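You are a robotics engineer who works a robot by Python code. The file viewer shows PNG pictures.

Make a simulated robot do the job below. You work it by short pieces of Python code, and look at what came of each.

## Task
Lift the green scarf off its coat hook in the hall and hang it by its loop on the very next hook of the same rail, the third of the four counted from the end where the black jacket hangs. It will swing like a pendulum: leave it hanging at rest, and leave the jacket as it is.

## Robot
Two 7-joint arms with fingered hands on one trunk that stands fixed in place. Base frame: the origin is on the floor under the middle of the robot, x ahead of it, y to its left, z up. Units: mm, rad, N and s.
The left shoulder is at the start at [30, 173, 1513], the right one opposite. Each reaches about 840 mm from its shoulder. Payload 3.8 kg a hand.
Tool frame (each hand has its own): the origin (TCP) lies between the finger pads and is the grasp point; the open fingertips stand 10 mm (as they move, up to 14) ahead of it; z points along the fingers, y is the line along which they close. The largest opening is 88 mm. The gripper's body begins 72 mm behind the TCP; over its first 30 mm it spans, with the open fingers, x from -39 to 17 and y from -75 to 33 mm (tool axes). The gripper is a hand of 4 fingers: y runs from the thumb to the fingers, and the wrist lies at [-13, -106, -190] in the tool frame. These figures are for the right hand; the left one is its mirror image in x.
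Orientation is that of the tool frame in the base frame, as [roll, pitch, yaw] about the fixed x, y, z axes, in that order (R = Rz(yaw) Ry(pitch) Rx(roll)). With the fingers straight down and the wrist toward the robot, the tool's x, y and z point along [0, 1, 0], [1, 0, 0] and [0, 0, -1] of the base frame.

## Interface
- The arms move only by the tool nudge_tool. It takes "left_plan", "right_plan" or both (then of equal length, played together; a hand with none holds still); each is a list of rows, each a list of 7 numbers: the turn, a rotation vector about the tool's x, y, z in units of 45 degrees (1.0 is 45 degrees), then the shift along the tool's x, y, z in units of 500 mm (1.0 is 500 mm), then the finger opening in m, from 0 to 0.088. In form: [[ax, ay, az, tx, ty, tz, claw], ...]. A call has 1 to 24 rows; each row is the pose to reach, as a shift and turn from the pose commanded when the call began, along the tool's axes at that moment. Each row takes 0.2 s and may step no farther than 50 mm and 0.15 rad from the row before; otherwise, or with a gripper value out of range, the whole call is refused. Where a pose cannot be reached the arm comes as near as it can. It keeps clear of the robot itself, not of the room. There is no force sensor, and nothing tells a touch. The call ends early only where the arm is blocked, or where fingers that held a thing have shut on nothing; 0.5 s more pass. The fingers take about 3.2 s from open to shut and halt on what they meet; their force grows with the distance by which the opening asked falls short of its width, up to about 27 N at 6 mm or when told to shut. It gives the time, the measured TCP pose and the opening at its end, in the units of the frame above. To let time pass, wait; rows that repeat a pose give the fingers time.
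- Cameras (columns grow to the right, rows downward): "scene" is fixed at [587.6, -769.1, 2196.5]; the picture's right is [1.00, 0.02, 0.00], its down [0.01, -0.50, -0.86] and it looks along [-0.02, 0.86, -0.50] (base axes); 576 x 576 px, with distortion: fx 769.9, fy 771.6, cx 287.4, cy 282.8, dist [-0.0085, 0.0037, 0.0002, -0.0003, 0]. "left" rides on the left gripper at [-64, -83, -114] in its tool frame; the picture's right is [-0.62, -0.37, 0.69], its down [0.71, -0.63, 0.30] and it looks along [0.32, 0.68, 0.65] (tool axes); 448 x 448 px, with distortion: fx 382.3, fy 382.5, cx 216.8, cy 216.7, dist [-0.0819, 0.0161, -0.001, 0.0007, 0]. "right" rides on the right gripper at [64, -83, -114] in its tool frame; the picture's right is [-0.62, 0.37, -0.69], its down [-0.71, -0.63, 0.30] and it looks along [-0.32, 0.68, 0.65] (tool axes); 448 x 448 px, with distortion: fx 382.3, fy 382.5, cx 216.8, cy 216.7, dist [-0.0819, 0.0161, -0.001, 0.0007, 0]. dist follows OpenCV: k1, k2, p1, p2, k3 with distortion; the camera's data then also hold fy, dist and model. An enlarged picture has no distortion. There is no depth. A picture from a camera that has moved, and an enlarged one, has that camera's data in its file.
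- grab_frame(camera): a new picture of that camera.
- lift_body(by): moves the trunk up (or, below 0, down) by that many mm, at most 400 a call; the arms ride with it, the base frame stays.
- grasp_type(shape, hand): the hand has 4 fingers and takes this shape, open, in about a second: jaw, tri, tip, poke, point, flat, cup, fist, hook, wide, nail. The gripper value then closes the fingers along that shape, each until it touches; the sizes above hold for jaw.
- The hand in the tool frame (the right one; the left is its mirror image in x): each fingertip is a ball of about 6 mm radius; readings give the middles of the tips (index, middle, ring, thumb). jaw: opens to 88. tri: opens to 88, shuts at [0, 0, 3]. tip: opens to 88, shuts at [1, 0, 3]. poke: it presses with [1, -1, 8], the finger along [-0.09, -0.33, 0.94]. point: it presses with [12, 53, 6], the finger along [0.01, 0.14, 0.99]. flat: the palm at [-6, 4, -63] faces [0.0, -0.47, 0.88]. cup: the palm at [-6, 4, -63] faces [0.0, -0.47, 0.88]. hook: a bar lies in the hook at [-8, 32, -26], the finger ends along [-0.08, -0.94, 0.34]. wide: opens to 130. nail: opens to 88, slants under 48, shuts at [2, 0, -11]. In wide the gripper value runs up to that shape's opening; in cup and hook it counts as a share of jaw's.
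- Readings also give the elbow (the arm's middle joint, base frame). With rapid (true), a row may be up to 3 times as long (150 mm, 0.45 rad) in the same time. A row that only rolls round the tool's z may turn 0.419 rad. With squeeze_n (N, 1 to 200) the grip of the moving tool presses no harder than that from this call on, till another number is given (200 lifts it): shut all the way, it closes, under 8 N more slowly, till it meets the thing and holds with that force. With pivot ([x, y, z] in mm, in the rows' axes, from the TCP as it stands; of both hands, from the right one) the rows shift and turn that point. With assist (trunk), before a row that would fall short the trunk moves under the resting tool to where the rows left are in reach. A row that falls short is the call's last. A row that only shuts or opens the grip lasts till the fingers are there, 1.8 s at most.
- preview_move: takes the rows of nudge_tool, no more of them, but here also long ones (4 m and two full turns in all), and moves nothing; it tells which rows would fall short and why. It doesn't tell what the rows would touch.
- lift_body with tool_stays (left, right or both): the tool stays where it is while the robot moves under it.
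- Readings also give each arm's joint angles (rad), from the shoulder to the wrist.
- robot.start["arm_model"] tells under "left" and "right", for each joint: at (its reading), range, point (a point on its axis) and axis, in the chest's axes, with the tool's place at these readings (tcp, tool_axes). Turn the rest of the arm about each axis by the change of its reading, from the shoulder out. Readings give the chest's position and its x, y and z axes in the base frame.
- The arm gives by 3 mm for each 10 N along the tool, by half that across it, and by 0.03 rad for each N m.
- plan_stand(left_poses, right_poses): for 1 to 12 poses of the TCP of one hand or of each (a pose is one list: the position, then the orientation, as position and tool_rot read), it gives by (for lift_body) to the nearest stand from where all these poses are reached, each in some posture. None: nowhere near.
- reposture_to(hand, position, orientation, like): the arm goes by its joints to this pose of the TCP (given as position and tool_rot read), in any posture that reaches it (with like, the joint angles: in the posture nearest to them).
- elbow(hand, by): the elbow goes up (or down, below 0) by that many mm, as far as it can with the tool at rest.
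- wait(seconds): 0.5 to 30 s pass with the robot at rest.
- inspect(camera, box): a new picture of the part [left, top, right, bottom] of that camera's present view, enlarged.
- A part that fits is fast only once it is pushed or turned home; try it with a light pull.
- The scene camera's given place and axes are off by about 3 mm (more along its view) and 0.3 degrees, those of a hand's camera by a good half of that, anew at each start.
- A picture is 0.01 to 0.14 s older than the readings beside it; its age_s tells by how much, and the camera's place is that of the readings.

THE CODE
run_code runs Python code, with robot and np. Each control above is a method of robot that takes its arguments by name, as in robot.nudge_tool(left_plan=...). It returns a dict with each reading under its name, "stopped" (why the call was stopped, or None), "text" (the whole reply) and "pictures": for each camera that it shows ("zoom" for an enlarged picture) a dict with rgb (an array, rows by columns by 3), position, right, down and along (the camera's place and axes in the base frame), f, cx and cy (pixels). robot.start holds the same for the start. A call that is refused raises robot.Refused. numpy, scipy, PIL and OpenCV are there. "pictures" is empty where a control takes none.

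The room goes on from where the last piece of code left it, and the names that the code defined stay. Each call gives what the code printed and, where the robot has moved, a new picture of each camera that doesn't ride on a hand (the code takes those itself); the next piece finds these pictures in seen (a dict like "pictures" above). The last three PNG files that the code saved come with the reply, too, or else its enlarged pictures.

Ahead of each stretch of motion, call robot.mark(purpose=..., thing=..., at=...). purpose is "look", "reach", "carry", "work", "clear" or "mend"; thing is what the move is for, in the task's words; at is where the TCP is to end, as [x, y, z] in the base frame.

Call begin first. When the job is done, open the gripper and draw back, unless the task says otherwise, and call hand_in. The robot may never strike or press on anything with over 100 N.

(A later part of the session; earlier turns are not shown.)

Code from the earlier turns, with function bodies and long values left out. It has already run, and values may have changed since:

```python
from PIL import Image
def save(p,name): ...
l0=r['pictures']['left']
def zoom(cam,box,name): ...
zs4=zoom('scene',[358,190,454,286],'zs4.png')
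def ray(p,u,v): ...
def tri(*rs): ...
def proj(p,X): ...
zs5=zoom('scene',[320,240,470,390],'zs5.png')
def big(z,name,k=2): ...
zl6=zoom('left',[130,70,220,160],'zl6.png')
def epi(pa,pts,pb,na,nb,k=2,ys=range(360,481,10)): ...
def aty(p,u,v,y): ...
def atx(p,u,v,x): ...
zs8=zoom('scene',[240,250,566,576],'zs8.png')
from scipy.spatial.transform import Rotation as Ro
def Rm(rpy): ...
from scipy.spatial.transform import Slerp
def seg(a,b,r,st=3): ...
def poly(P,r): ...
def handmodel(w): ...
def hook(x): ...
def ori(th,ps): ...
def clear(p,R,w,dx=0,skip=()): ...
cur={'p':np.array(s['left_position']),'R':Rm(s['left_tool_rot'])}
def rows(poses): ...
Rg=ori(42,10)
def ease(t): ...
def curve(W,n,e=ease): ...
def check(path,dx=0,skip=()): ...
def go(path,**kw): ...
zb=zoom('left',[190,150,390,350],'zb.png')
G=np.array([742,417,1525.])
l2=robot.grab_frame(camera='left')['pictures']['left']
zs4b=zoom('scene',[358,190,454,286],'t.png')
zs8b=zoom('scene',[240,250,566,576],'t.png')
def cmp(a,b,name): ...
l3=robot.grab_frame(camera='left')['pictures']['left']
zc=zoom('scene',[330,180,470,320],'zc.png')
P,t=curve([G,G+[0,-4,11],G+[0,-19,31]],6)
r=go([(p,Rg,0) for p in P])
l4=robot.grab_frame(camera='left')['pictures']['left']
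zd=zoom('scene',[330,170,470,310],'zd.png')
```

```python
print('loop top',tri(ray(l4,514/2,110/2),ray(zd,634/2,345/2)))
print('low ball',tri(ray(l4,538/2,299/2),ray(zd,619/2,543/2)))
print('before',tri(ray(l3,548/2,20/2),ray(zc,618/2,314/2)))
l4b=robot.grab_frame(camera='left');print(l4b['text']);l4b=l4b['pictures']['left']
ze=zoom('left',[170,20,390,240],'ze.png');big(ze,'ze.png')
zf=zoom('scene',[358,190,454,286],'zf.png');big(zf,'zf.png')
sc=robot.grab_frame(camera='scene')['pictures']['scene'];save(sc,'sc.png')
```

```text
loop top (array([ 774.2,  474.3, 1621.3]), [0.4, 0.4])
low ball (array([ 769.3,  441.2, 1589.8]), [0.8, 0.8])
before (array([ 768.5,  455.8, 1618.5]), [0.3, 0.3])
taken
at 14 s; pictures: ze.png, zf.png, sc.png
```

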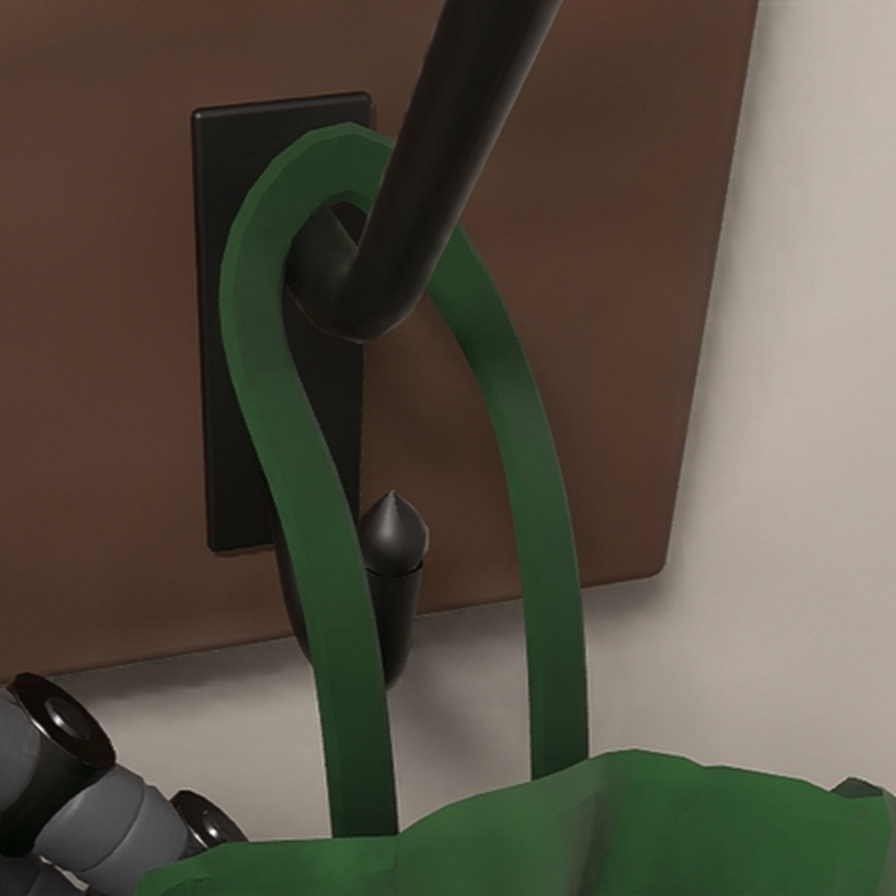

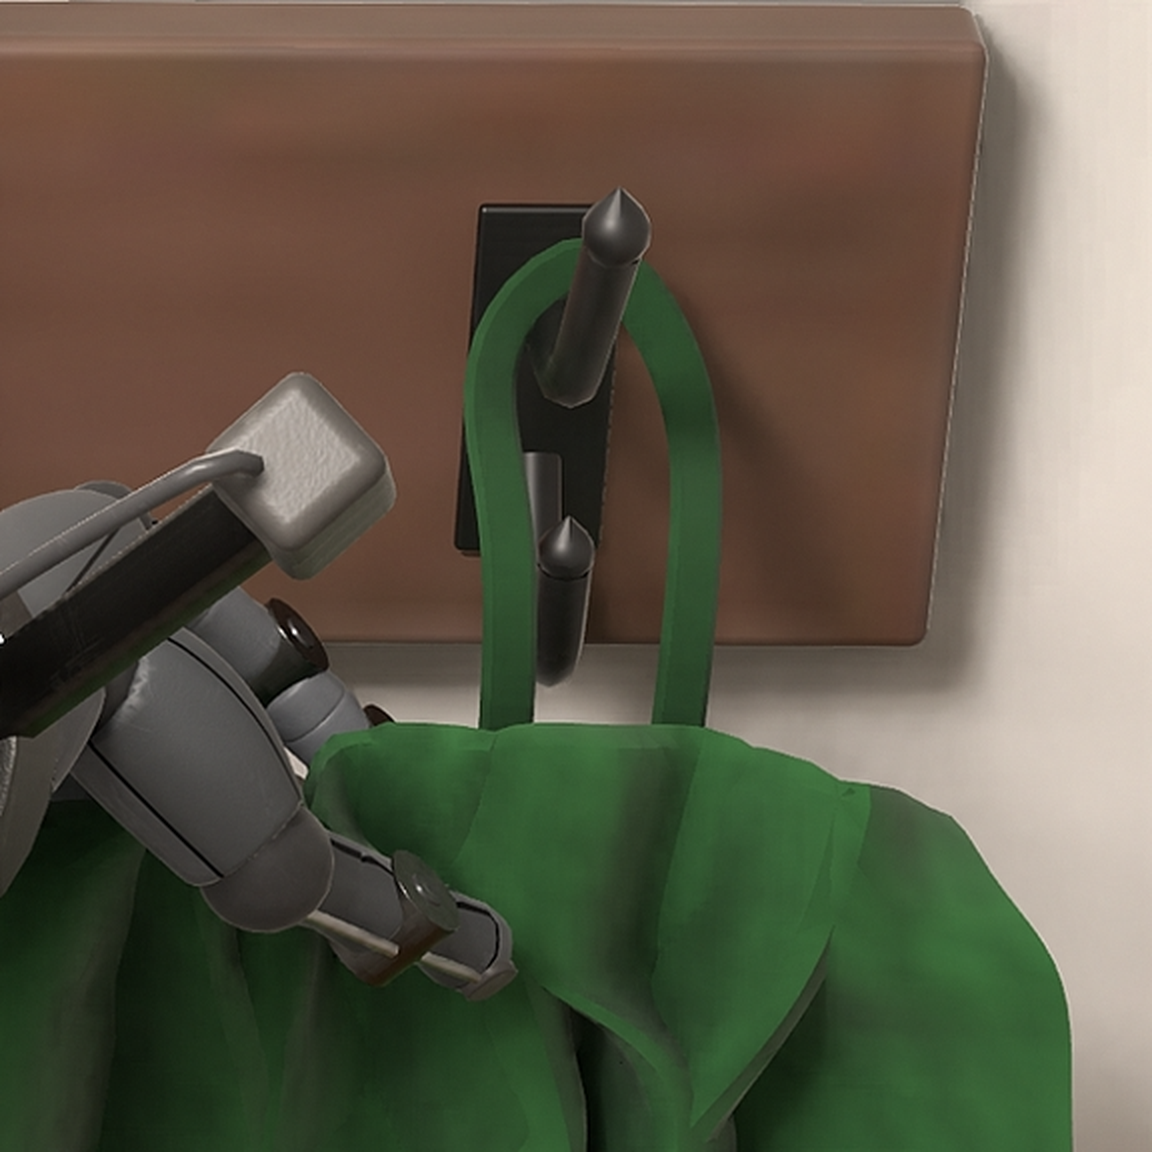

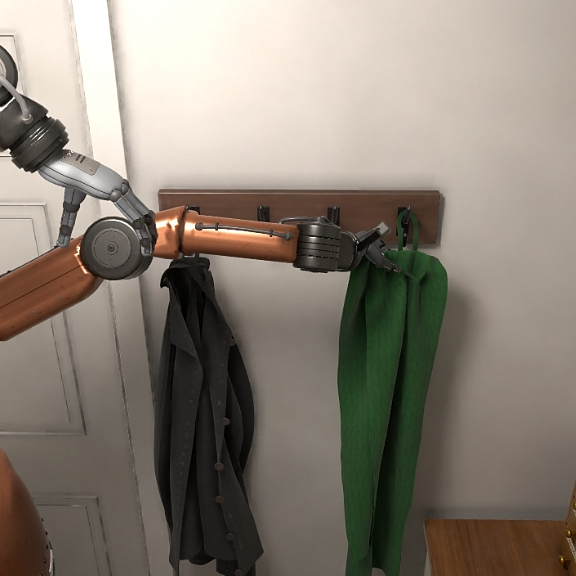

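```python
from scipy.optimize import least_squares
tip0=tri(ray(zs5,358,190),ray(zb,541/2,548/2),ray(l2,670/2,620/2));print('tip0',tip0)
pR0=tri(ray(zs5,394,104),ray(zl6,120,80),ray(zb,685/2,343/2),ray(l2,785/2,476/2));print(pR0)
print('tip now',tri(ray(zf,695/2,1125/2),ray(l4,677/2,655/2)))
print('pleatR now',tri(ray(zf,848/2,792/2),ray(l4,772/2,434/2)))
F={'top':np.array([767.7,452.1,1619.6]),'tip':tip0[0],'pR':pR0[0],'pL':np.array([718.9,404.1,1536.3])}
def fit(ob):
    def res(x):
        R=Ro.from_rotvec(x[:3]).as_matrix();o=[]
        for k,p,u,v in ob:
            X=R@(F[k]-G)+G+x[3:];a,d=ray(p,u,v);o+=list(np.cross(X-a,d))
        return o
    s_=least_squares(res,np.zeros(6));print('rot deg',np.degrees(s_.x[:3]).round(1),'shift',s_.x[3:].round(1),'res',np.abs(s_.fun).max().round(1))
    R=Ro.from_rotvec(s_.x[:3]).as_matrix();return lambda X:(np.array(X)-G)@R.T+G+s_.x[3:]
T=fit([('top',l4,257,55),('top',zd,317,172.5),('tip',zf,347.5,562.5),('tip',l4,338.5,327.5),('pR',zf,424,396),('pR',l4,386,217),('pL',l4,205.5,278)])
print(T([[755,428.6,1543.6],[781.5,428.4,1544],[768,452,1619.6],[768,420,1552],[768,440,1585]]).round(1))
zg=zoom('left',[150,170,440,448],'zg.png');big(zg,'zg.png')
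zs8c=zoom('scene',[240,250,566,576],'t.png');cmp(zs8,zs8c,'c2.png')
```

```text
tip0 (array([ 786.8,  412.7, 1498.5]), [0.9, 1.9, 1.0])
(array([ 796.5,  400.3, 1549.4]), [2.5, 1.1, 1.3, 0.7])
tip now (array([ 786.4,  388.5, 1524.2]), [0.8, 0.8])
pleatR now (array([ 806.4,  401.8, 1572. ]), [0.4, 0.4])
rot deg [-24.    9.9  11.9] shift [  3.6 -20.8  31. ] res 1.1
[[ 757.7  416.4 1565.5]
 [ 783.3  420.8 1560.5]
 [ 774.   471.4 1622.2]
 [ 773.3  414.4 1573.7]
 [ 772.6  446.1 1595.7]]
at 14 s; pictures: zg.png, t.png, c2.png
```

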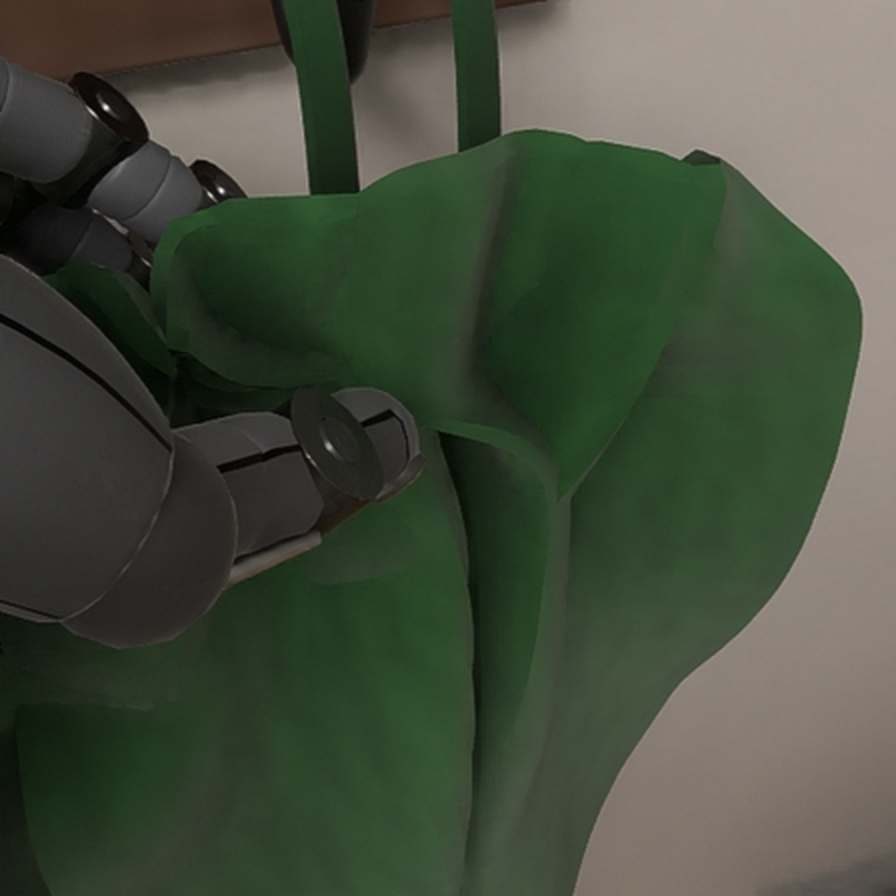

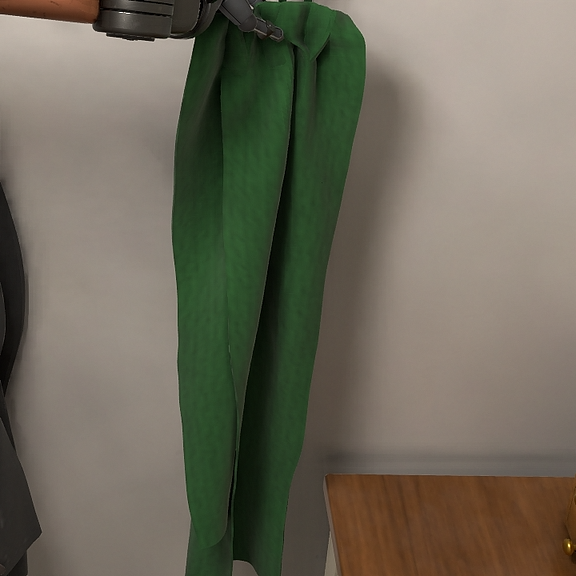

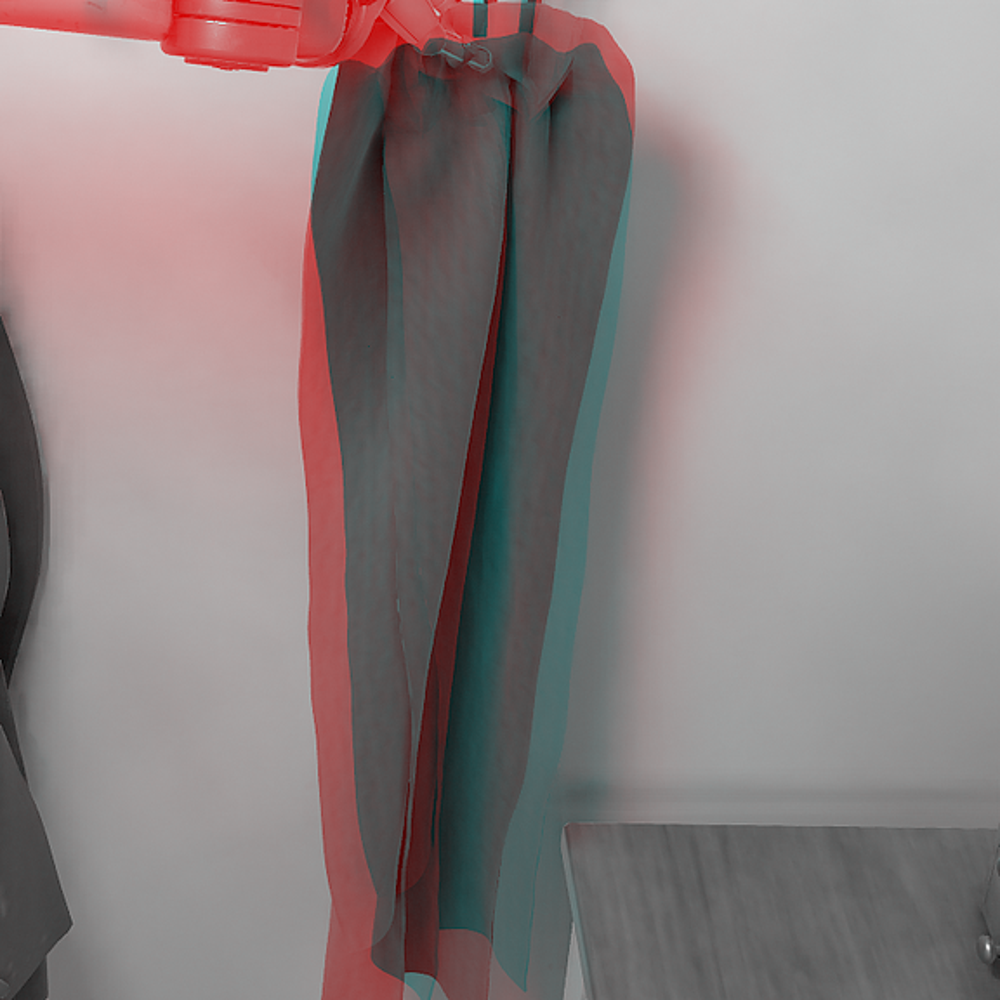

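```python
p0=cur['p'].copy()
print(robot.preview_move(left_plan=rows([(p0+[-5,-33,34],Rg,0),(p0+[-5,-61,66],Rg,0),(p0+[-130,-61,66],Rg,0)]))['text'])
robot.mark(purpose='carry',thing='green scarf',at=list(p0+[-5,-61,66]))
P,t=curve([p0,p0+[-3,-14,14],p0+[-5,-32,34]],7)
r=go([(p,Rg,0) for p in P])
l5=robot.grab_frame(camera='left')['pictures']['left'];big(l5,'l5.png')
zd5=zoom('scene',[350,180,460,290],'zd.png');big(zd5,'zd.png')
```

```text
every row is in reach
left fingertips at the last pose, as now bent (base frame): [[617.0, 353.0, 1625.0], [606.0, 350.0, 1614.0], [595.0, 343.0, 1607.0], [620.0, 322.0, 1624.0]]
stopped None t 15.4 pos [ 737.5  365.6 1589.9] err [ 0.5 -0.4 -0.1] [ 0.002  0.001 -0.006] w 14.9 tips [[-8.4, 7.6, 2.8], [8.8, 14.0, 3.4], [24.3, 9.7, 1.2], [9.8, -18.1, 1.6]] elbow [302.3, 241.5, 1674.3] q [0.054, 0.899, 0.199, 0.742, -1.552, 1.108, 2.339] [-0.1, 0.3, 1512.1]
at 15 s; pictures: scene, l5.png, zd.png
```

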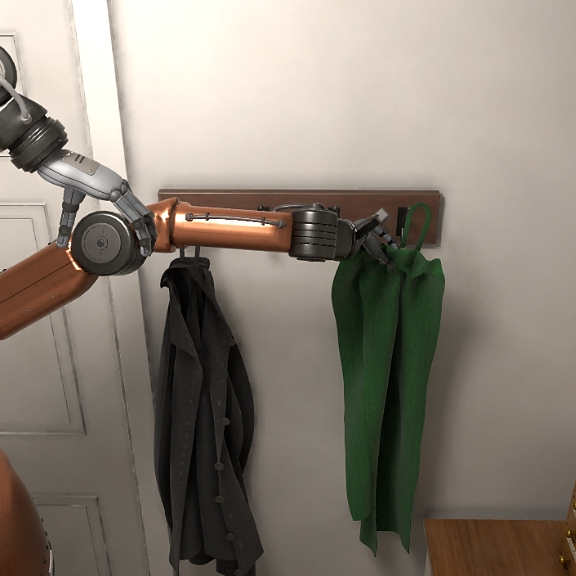

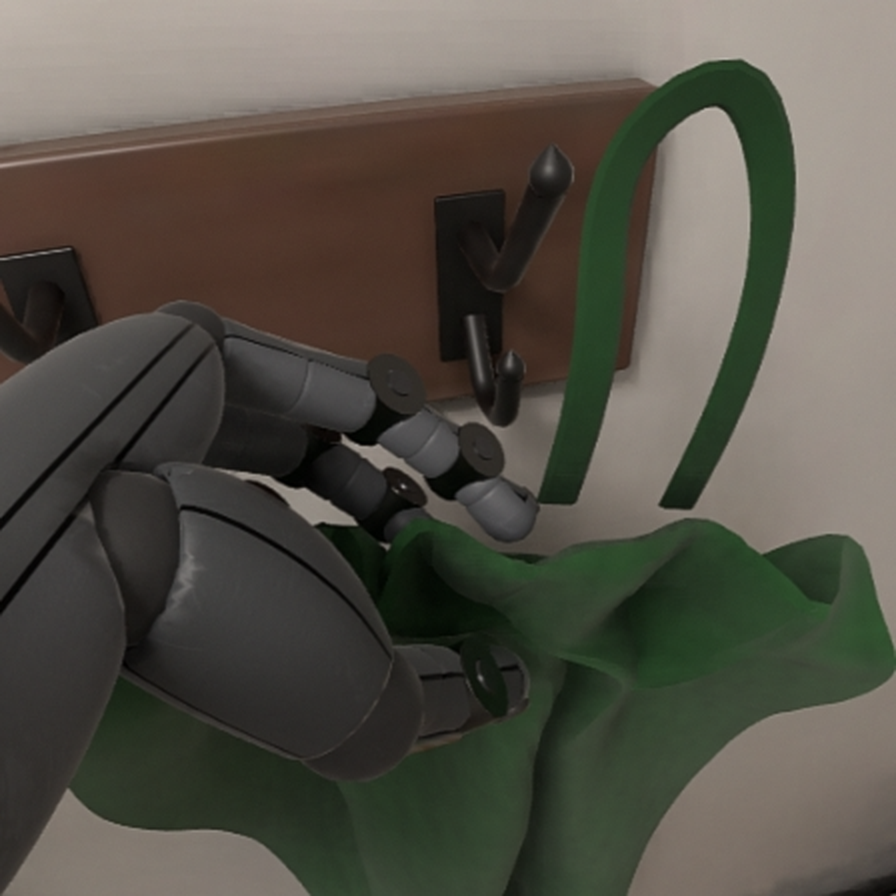

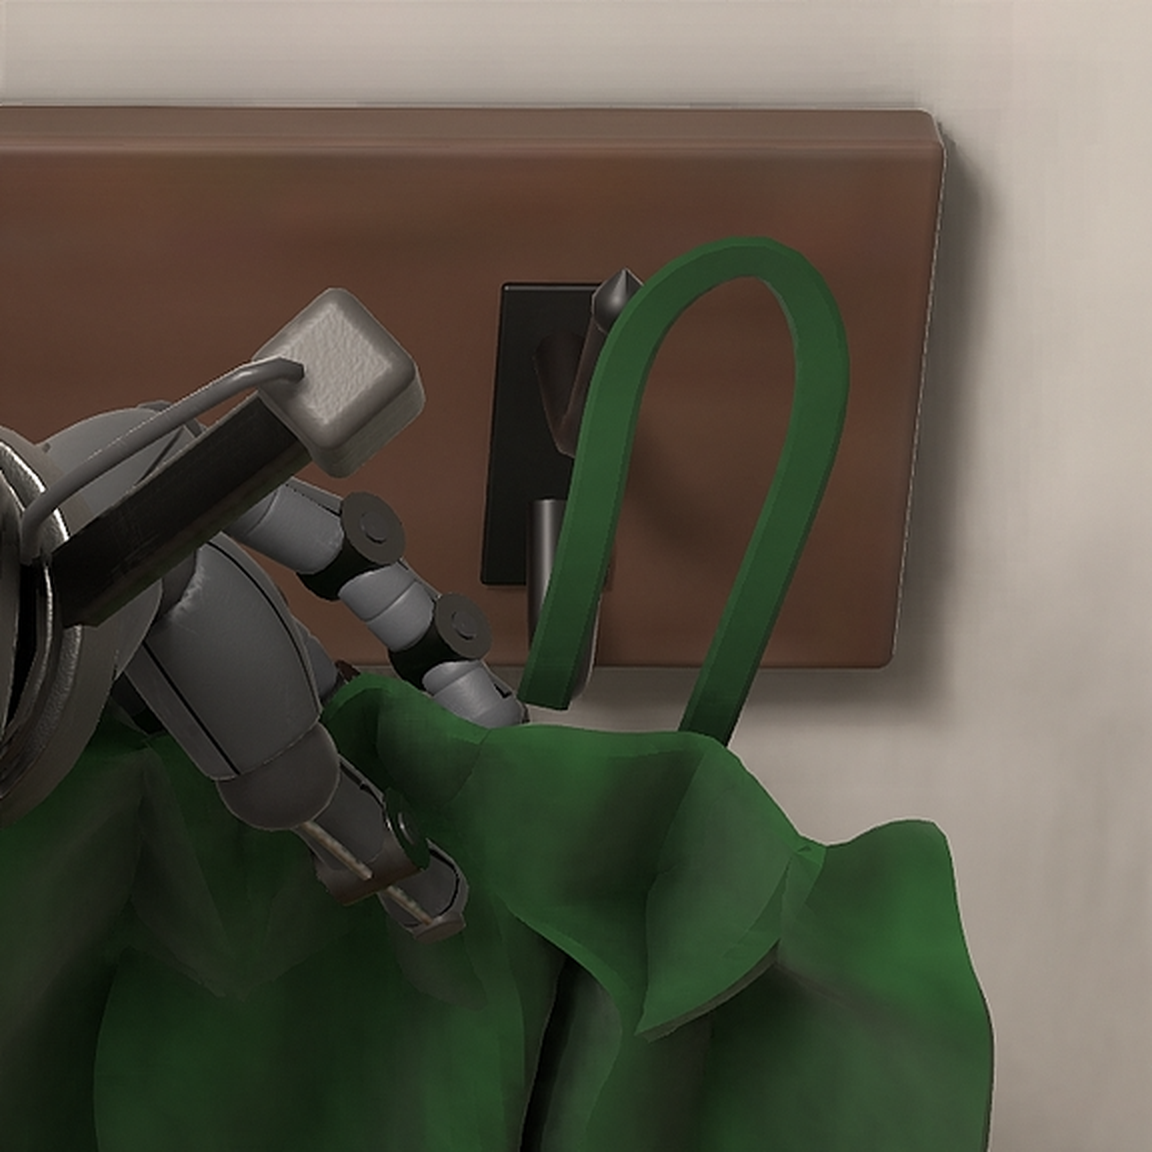

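```python
cam_t=Rm([3.14,-0.002,1.571]).T@(l0['position']-np.array([251.8,347.1,1714.3]));print(cam_t)
for n,p in[('l2',l2),('l3',l3),('l4',l4),('l4b',l4b),('ze',ze),('zg',zg),('l5',l5)]:print(n,(p['position']-Rg@cam_t).round(1),p['along'])
l6=robot.grab_frame(camera='left')['pictures']['left'];big(l6,'l6.png');print((l6['position']-Rg@cam_t).round(1))
zd6=zoom('scene',[350,180,460,290],'zd.png');big(zd6,'zd.png')
T=fit([('top',l5,732/2,84/2),('top',zd5,765/2,260/2),('tip',zd5,640/2,1035/2),('tip',l5,632/2,686/2),('pR',zd5,805/2,851/2),('pR',l5,812/2,604/2),('pL',l5,385/2,600/2)])
print(T([[755,428.6,1543.6],[781.5,428.4,1544],[768,452,1619.6],[768,420,1552],[768,440,1585],[742,413,1545]]).round(1))
print(tri(ray(l5,732/2,84/2),ray(zd5,765/2,260/2)),tri(ray(l5,558/2,502/2),ray(zd5,545/2,703/2)))
cmp(l5,l6,'c1.png')
```

```text
[ -63.65160692  -82.62843491 -115.95928027]
l2 [ 743.8  415.5 1524.2] [ 0.1754  0.7861 -0.5926]
l3 [ 743.4  415.1 1524.5] [ 0.1753  0.7886 -0.5893]
l4 [ 744.7  399.8 1553.1] [ 0.1697  0.7813 -0.6006]
l4b [ 744.7  399.8 1553.1] [ 0.1697  0.7813 -0.6006]
ze [ 744.7  399.8 1553.1] [ 0.1697  0.7813 -0.6006]
zg [ 744.7  399.8 1553.1] [ 0.1697  0.7813 -0.6006]
l5 [ 737.6  366.3 1590.2] [ 0.1733  0.7838 -0.5964]
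[ 737.6  366.3 1590.2]
rot deg [ 6.1 13.4 -7.5] shift [ -6.  -52.6  62. ] res 1.4
[[ 754.3  372.1 1602.9]
 [ 779.9  368.7 1597. ]
 [ 787.1  384.4 1675.5]
 [ 767.5  361.1 1607.2]
 [ 777.7  376.8 1640.9]
 [ 739.9  358.  1605.9]]
(array([ 785.7,  383.8, 1675.7]), [0.7, 0.7]) (array([ 753.3,  366.3, 1606.5]), [1.5, 1.5])
at 15 s; pictures: l6.png, zd.png, c1.png
```

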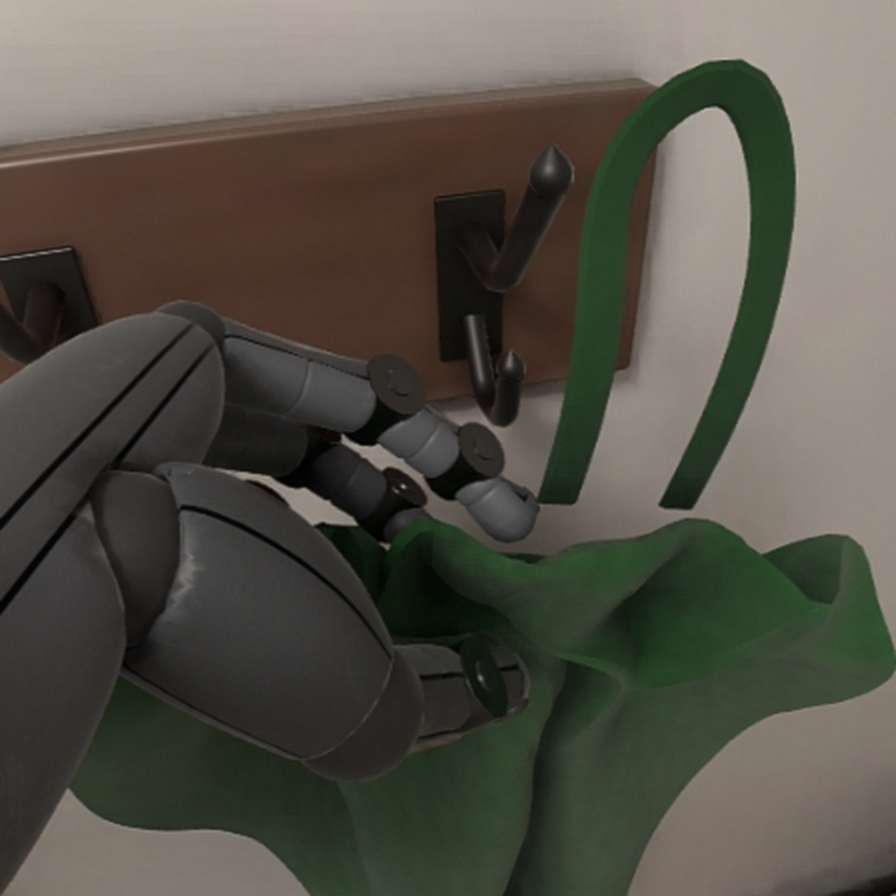

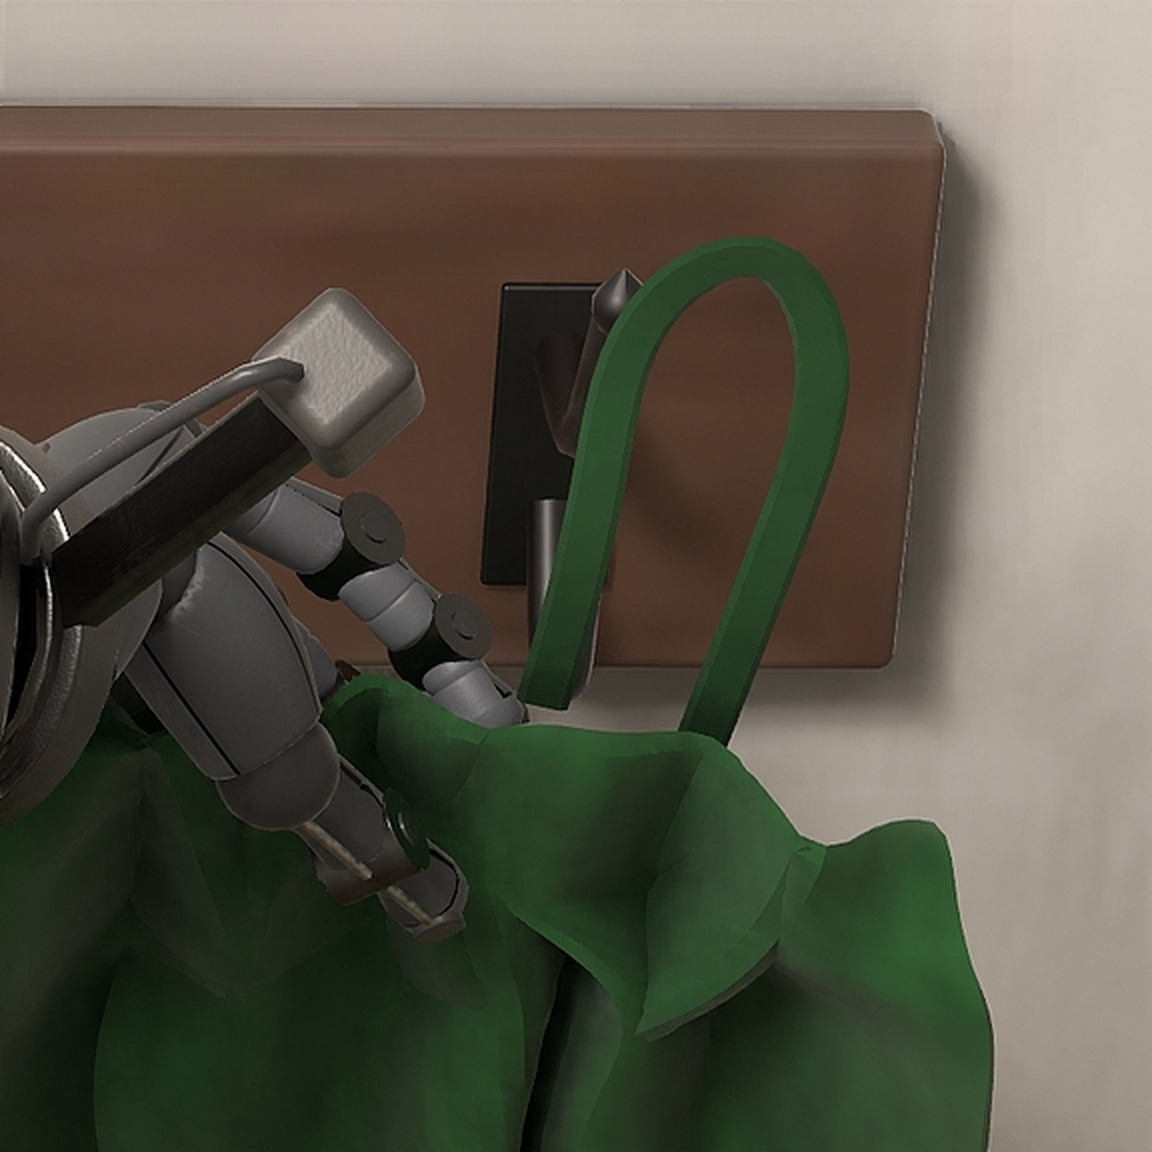

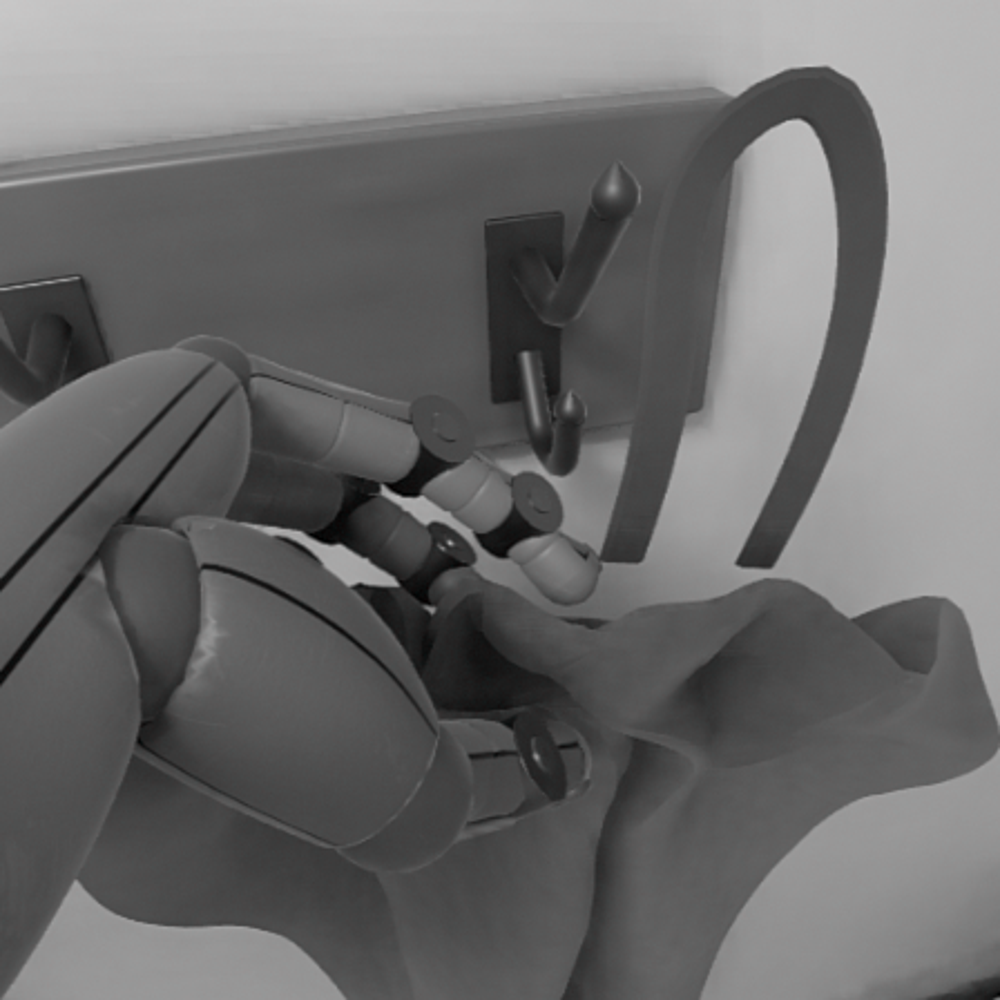

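```python
C0=np.array([767.7,451.5,1604.6])   # middle of the loop's eye as it first hung
Cn=T(C0)+[-0.7,-0.3,0];print(Cn)
eye=cur['R'].T@(Cn-cur['p'])
Rs=Ro.from_rotvec(np.radians([6.1,13.4,-7.5]))
R2=Ro.from_rotvec(np.radians([-3,0,7])).as_matrix()@Rg
def eyepath(W,Ra,Rb,n,w=0):
    P,t=curve(W,n);sl=Slerp([0,1],Ro.from_matrix([Ra,Rb]))
    return [(p-sl(k).as_matrix()@eye,sl(k).as_matrix(),w) for p,k in zip(P,t)]
path=eyepath([Cn,(710,385,1659),(643,393,1657)],Rg,R2,14)
check([(p,R,18) for p,R,w in path],skip=('scarf','loop'))
pv=robot.preview_move(left_plan=rows(path));print(pv['text'])
if 'every row is in reach' in pv['text']:
    robot.mark(purpose='carry',thing='green scarf',at=list(path[-1][0]))
    r=go(path)
    l7=robot.grab_frame(camera='left')['pictures']['left'];big(l7,'l7.png')
    zd7=zoom('scene',[270,180,380,290],'zd.png');big(zd7,'zd.png')
```

```text
[ 782.70870314  385.49290606 1660.97890377]
[ 735.  366. 1590.] 2 0.002 {'h3': 39, 'wall': 98}
[ 729.  365. 1590.] 6 0.005 {'h3': 37, 'wall': 98}
[ 721.  365. 1590.] 9 0.008 {'h3': 34, 'wall': 99}
[ 710.  364. 1589.] 11 0.011 {'h3': 30, 'wall': 100}
[ 697.  363. 1589.] 13 0.012 {'h3': 28, 'wall': 101}
[ 683.  362. 1589.] 14 0.014 {'h3': 28, 'wall': 102}
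[ 668.  361. 1589.] 15 0.014 {'h3': 31, 'wall': 103}
[ 654.  360. 1588.] 15 0.014 {'h3': 35, 'wall': 104}
[ 640.  361. 1588.] 14 0.014 {'wall': 104}
[ 627.  362. 1588.] 13 0.012 {'wall': 103}
[ 616.  363. 1588.] 11 0.011 {'wall': 102}
[ 608.  364. 1587.] 9 0.008 {'wall': 101}
[ 602.  364. 1587.] 6 0.005 {'wall': 101}
[ 600.  364. 1587.] 2 0.002 {'h2': 39, 'wall': 101}
every row is in reach
left fingertips at the last pose, as now bent (base frame): [[606.0, 372.0, 1593.0], [593.0, 378.0, 1580.0], [583.0, 371.0, 1570.0], [599.0, 346.0, 1578.0]]
stopped None t 18.7 pos [ 602.5  364.4 1585.2] err [ 2.3 -0.  -2.1] [ 0.     0.004 -0.002] w 13.7 tips [[-5.1, 14.7, 4.4], [9.4, 13.9, 2.8], [22.9, 3.8, -2.1], [-3.5, -17.2, 1.6]] elbow [201.6, 276.6, 1764.9] q [0.089, 0.443, 0.19, 1.546, -1.587, 1.199, 2.784] [-0.5, -0.1, 1513.1]
at 19 s; pictures: scene, l7.png, zd.png
```

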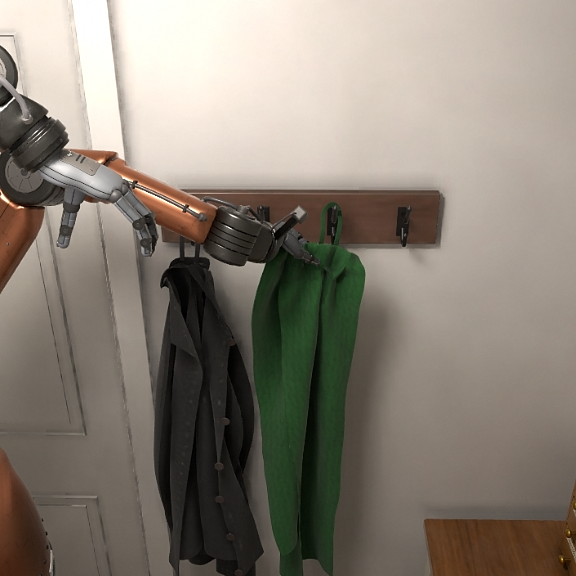

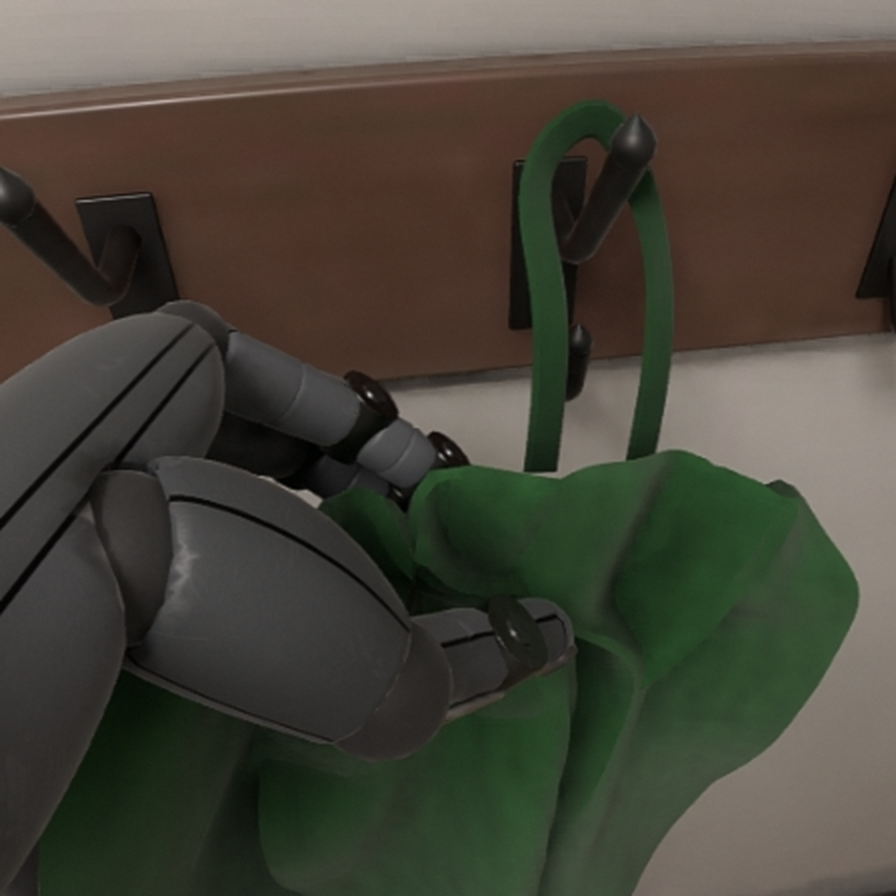

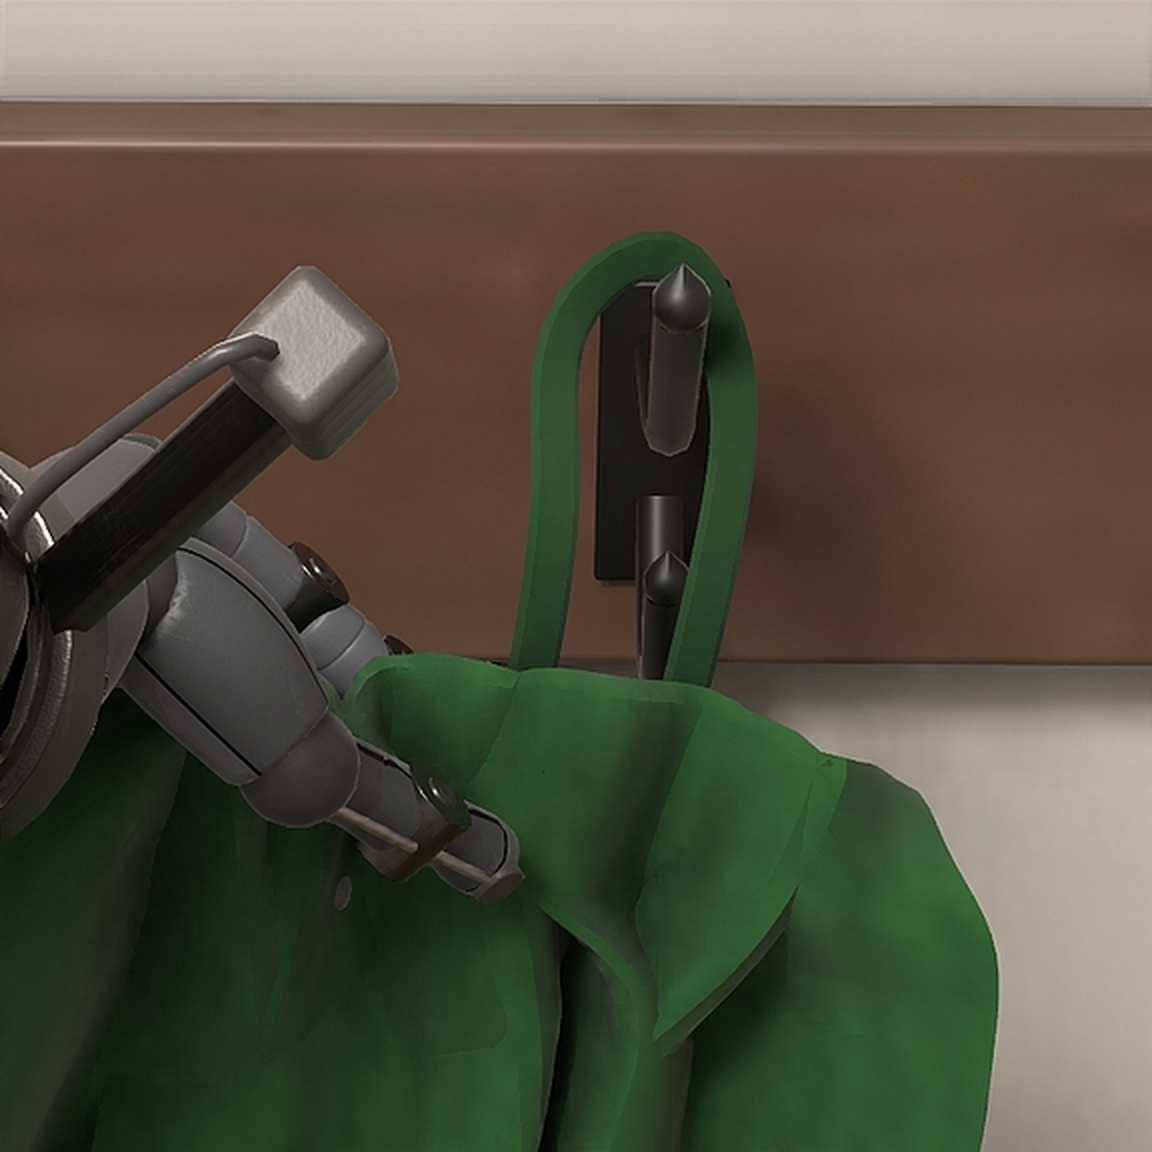

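```python
T=fit([('top',l7,595/2,119/2),('top',zd7,662/2,255/2),('tip',zd7,658/2,1042/2),('tip',l7,642/2,688/2),('pR',zd7,827/2,763/2),('pR',l7,788/2,499/2),('pL',l7,414/2,565/2)])
print(T([[755,428.6,1543.6],[781.5,428.4,1544],[767.7,452,1619.6],C0,[768,415.3,1520.5],[742,415.3,1520.5]]).round(1))
print(tri(ray(l7,595/2,119/2),ray(zd7,662/2,255/2)),tri(ray(l7,634/2,144/2),ray(zd7,681/2,302/2)))
l8=robot.grab_frame(camera='left')['pictures']['left'];print((l8['position']-R2@cam_t).round(1))
zd8=zoom('scene',[270,180,380,290],'zd.png')
cmp(l7,l8,'c1.png');cmp(zd7,zd8,'c2.png')
```

```text
rot deg [-20.2  16.9  13.9] shift [-138.2  -54.6   61.3] res 2.0
[[ 617.1  382.3 1595.2]
 [ 641.8  387.  1587.1]
 [ 640.4  434.1 1652.2]
 [ 637.   428.1 1638.9]
 [ 627.4  363.9 1574.3]
 [ 603.2  359.2 1582.7]]
(array([ 641.7,  442.3, 1649.5]), [0.1, 0.1]) (array([ 644.1,  422. , 1650.2]), [0.2, 0.2])
[ 603.2  364.  1586.2]
at 19 s; pictures: zd.png, c1.png, c2.png
```

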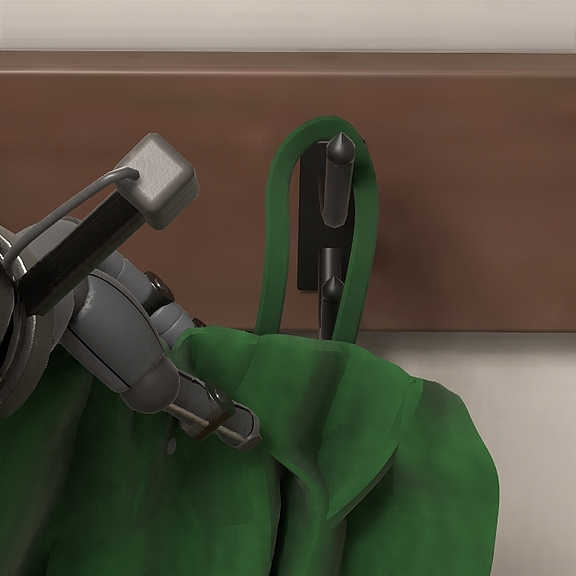

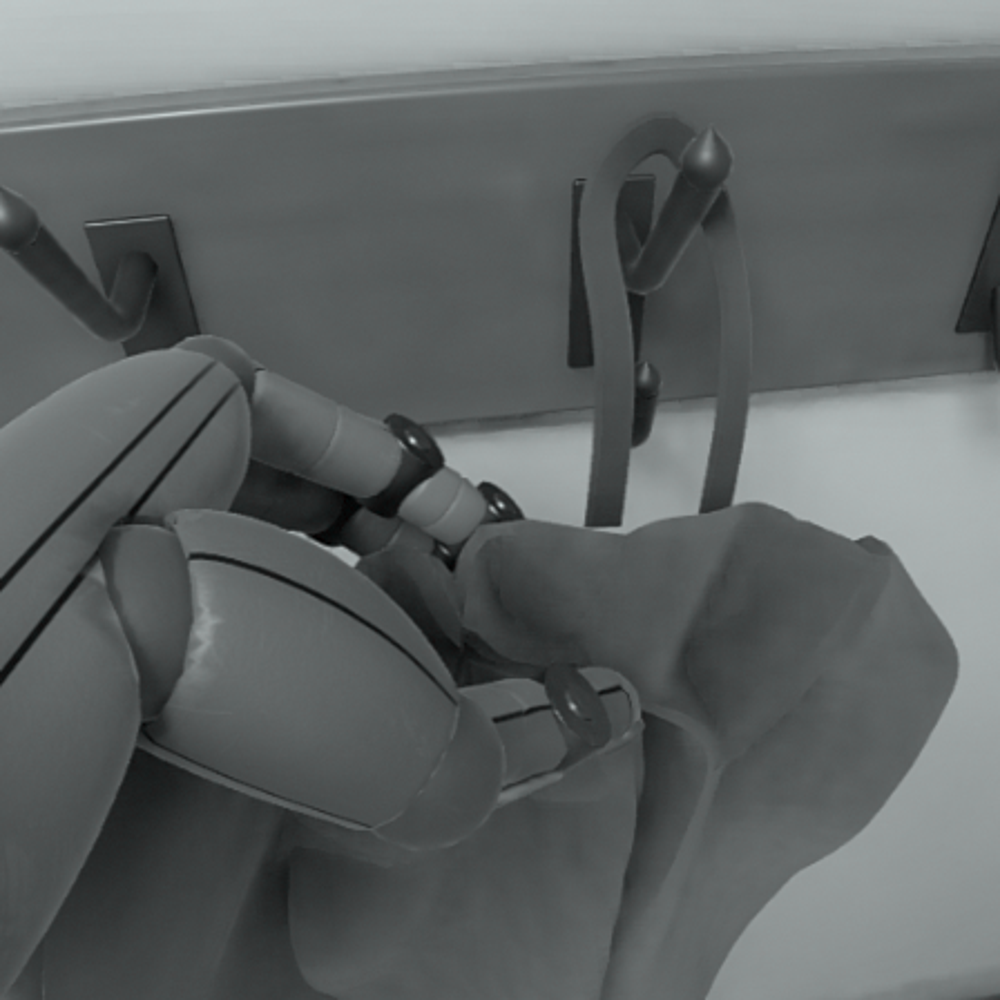

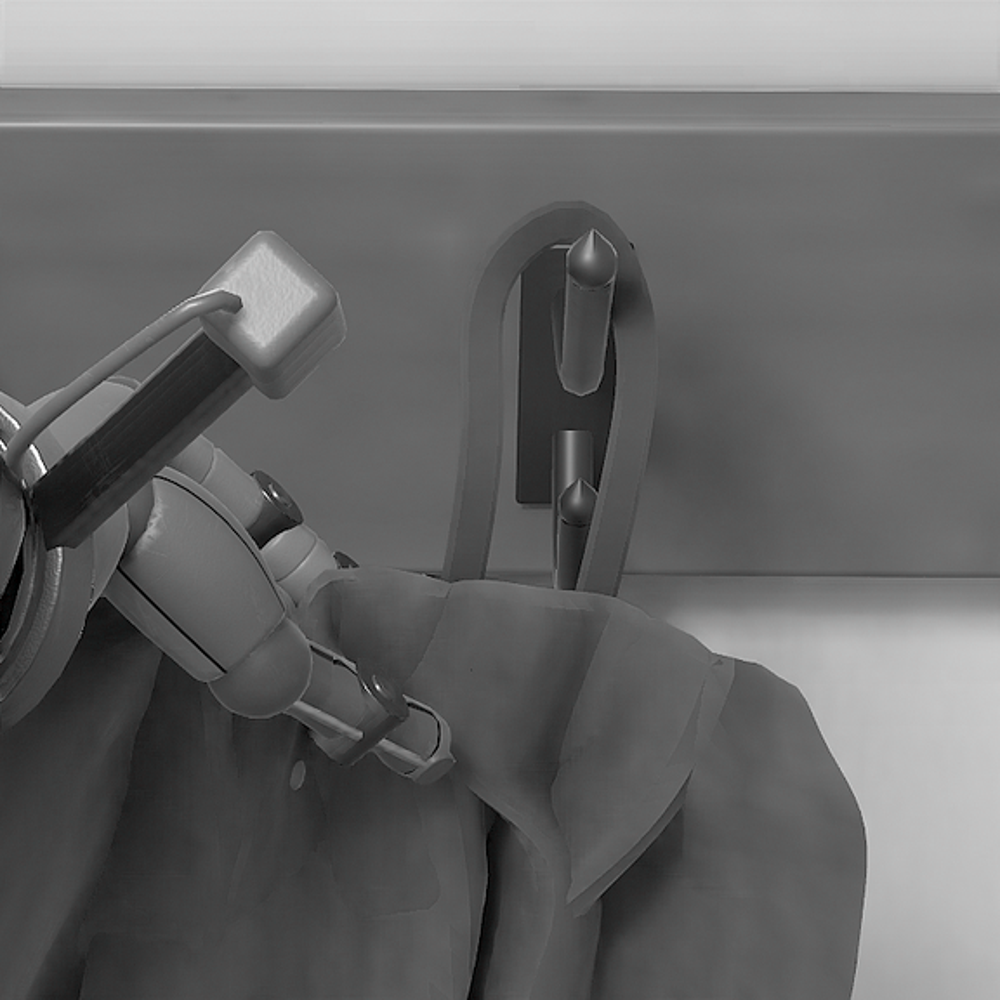

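```python
top=np.array([640.5,434.5,1652]);off=cur['p']-top
rv=np.radians([-20.2,16.9,13.9]);hv=np.radians([8,-10,-9])
n=15;path=[]
for i in range(1,n+1):
    u=i/n;a=ease(min(1,u/0.6));b=ease(max(0,(u-0.2)/0.8))
    tp=top+a*(np.array([643.5,450,1622])-top)+b*np.array([0,1.5,-3.5])
    path.append((tp+Ro.from_rotvec(-rv*b).apply(off),Ro.from_rotvec(hv*b).as_matrix()@R2,0))
check([(p,R,18) for p,R,w in path],skip=('scarf','loop'))
print(clear(path[-1][0],path[-1][1],70,-124.7))
pv=robot.preview_move(left_plan=rows(path));print(pv['text'])
```

```text
[ 600.  365. 1586.] 1 0.0 {'h2': 39, 'wall': 100}
[ 601.  366. 1583.] 3 0.0 {'h2': 39, 'wall': 99}
[ 601.  368. 1580.] 5 0.0 {'h2': 39, 'wall': 97}
[ 602.  372. 1574.] 6 0.005 {'h2': 40, 'wall': 93}
[ 602.  376. 1567.] 8 0.015 {'wall': 89}
[ 603.  381. 1559.] 10 0.022 {'h2': 36, 'wall': 84}
[ 604.  387. 1551.] 10 0.028 {'h2': 31, 'wall': 78}
[ 605.  393. 1544.] 9 0.032 {'h2': 27, 'wall': 72}
[ 607.  398. 1539.] 8 0.034 {'h2': 24, 'wall': 67}
[ 608.  403. 1535.] 6 0.034 {'h2': 22, 'h3': 38, 'wall': 61}
[ 610.  408. 1532.] 6 0.032 {'h2': 21, 'h3': 37, 'wall': 56}
[ 611.  412. 1529.] 5 0.028 {'h2': 20, 'h3': 36, 'rail': 37, 'wall': 51}
[ 613.  416. 1527.] 4 0.022 {'h2': 19, 'h3': 35, 'rail': 34, 'wall': 47}
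[ 614.  418. 1525.] 3 0.015 {'h2': 19, 'h3': 35, 'rail': 32, 'wall': 44}
[ 614.  419. 1525.] 1 0.005 {'h2': 19, 'h3': 34, 'rail': 32, 'wall': 43}
{'h2': 19, 'h3': 29, 'rail': 18, 'scarf': 4, 'loop': 25, 'wall': 28}
every row is in reach
left fingertips at the last pose, as now bent (base frame): [[619.0, 432.0, 1529.0], [611.0, 433.0, 1518.0], [601.0, 424.0, 1507.0], [620.0, 402.0, 1524.0]]
at 19 s; pictures: scene
```

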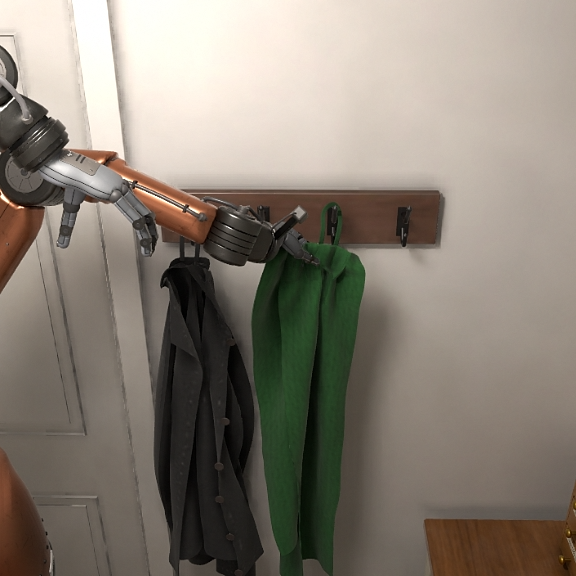

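```python
robot.mark(purpose='carry',thing='green scarf',at=list(path[-1][0]))
r=go(path)
l9=robot.grab_frame(camera='left')['pictures']['left'];big(l9,'l9.png')
zd9=zoom('scene',[275,190,390,305],'zd.png');big(zd9,'zd.png')
```

```text
stopped None t 22.0 pos [ 615.   418.8 1527.2] err [0.6 0.2 2.5] [-0.008 -0.005  0.001] w 13.8 tips [[-4.8, 12.5, 2.3], [8.3, 15.5, 3.5], [23.5, 6.0, -1.2], [1.4, -16.4, 1.7]] elbow [198.1, 384.3, 1694.2] q [0.81, 0.656, 0.899, 1.761, -2.325, 1.279, 3.019] [-0.3, -0.7, 1513.7]
at 22 s; pictures: scene, l9.png, zd.png
```

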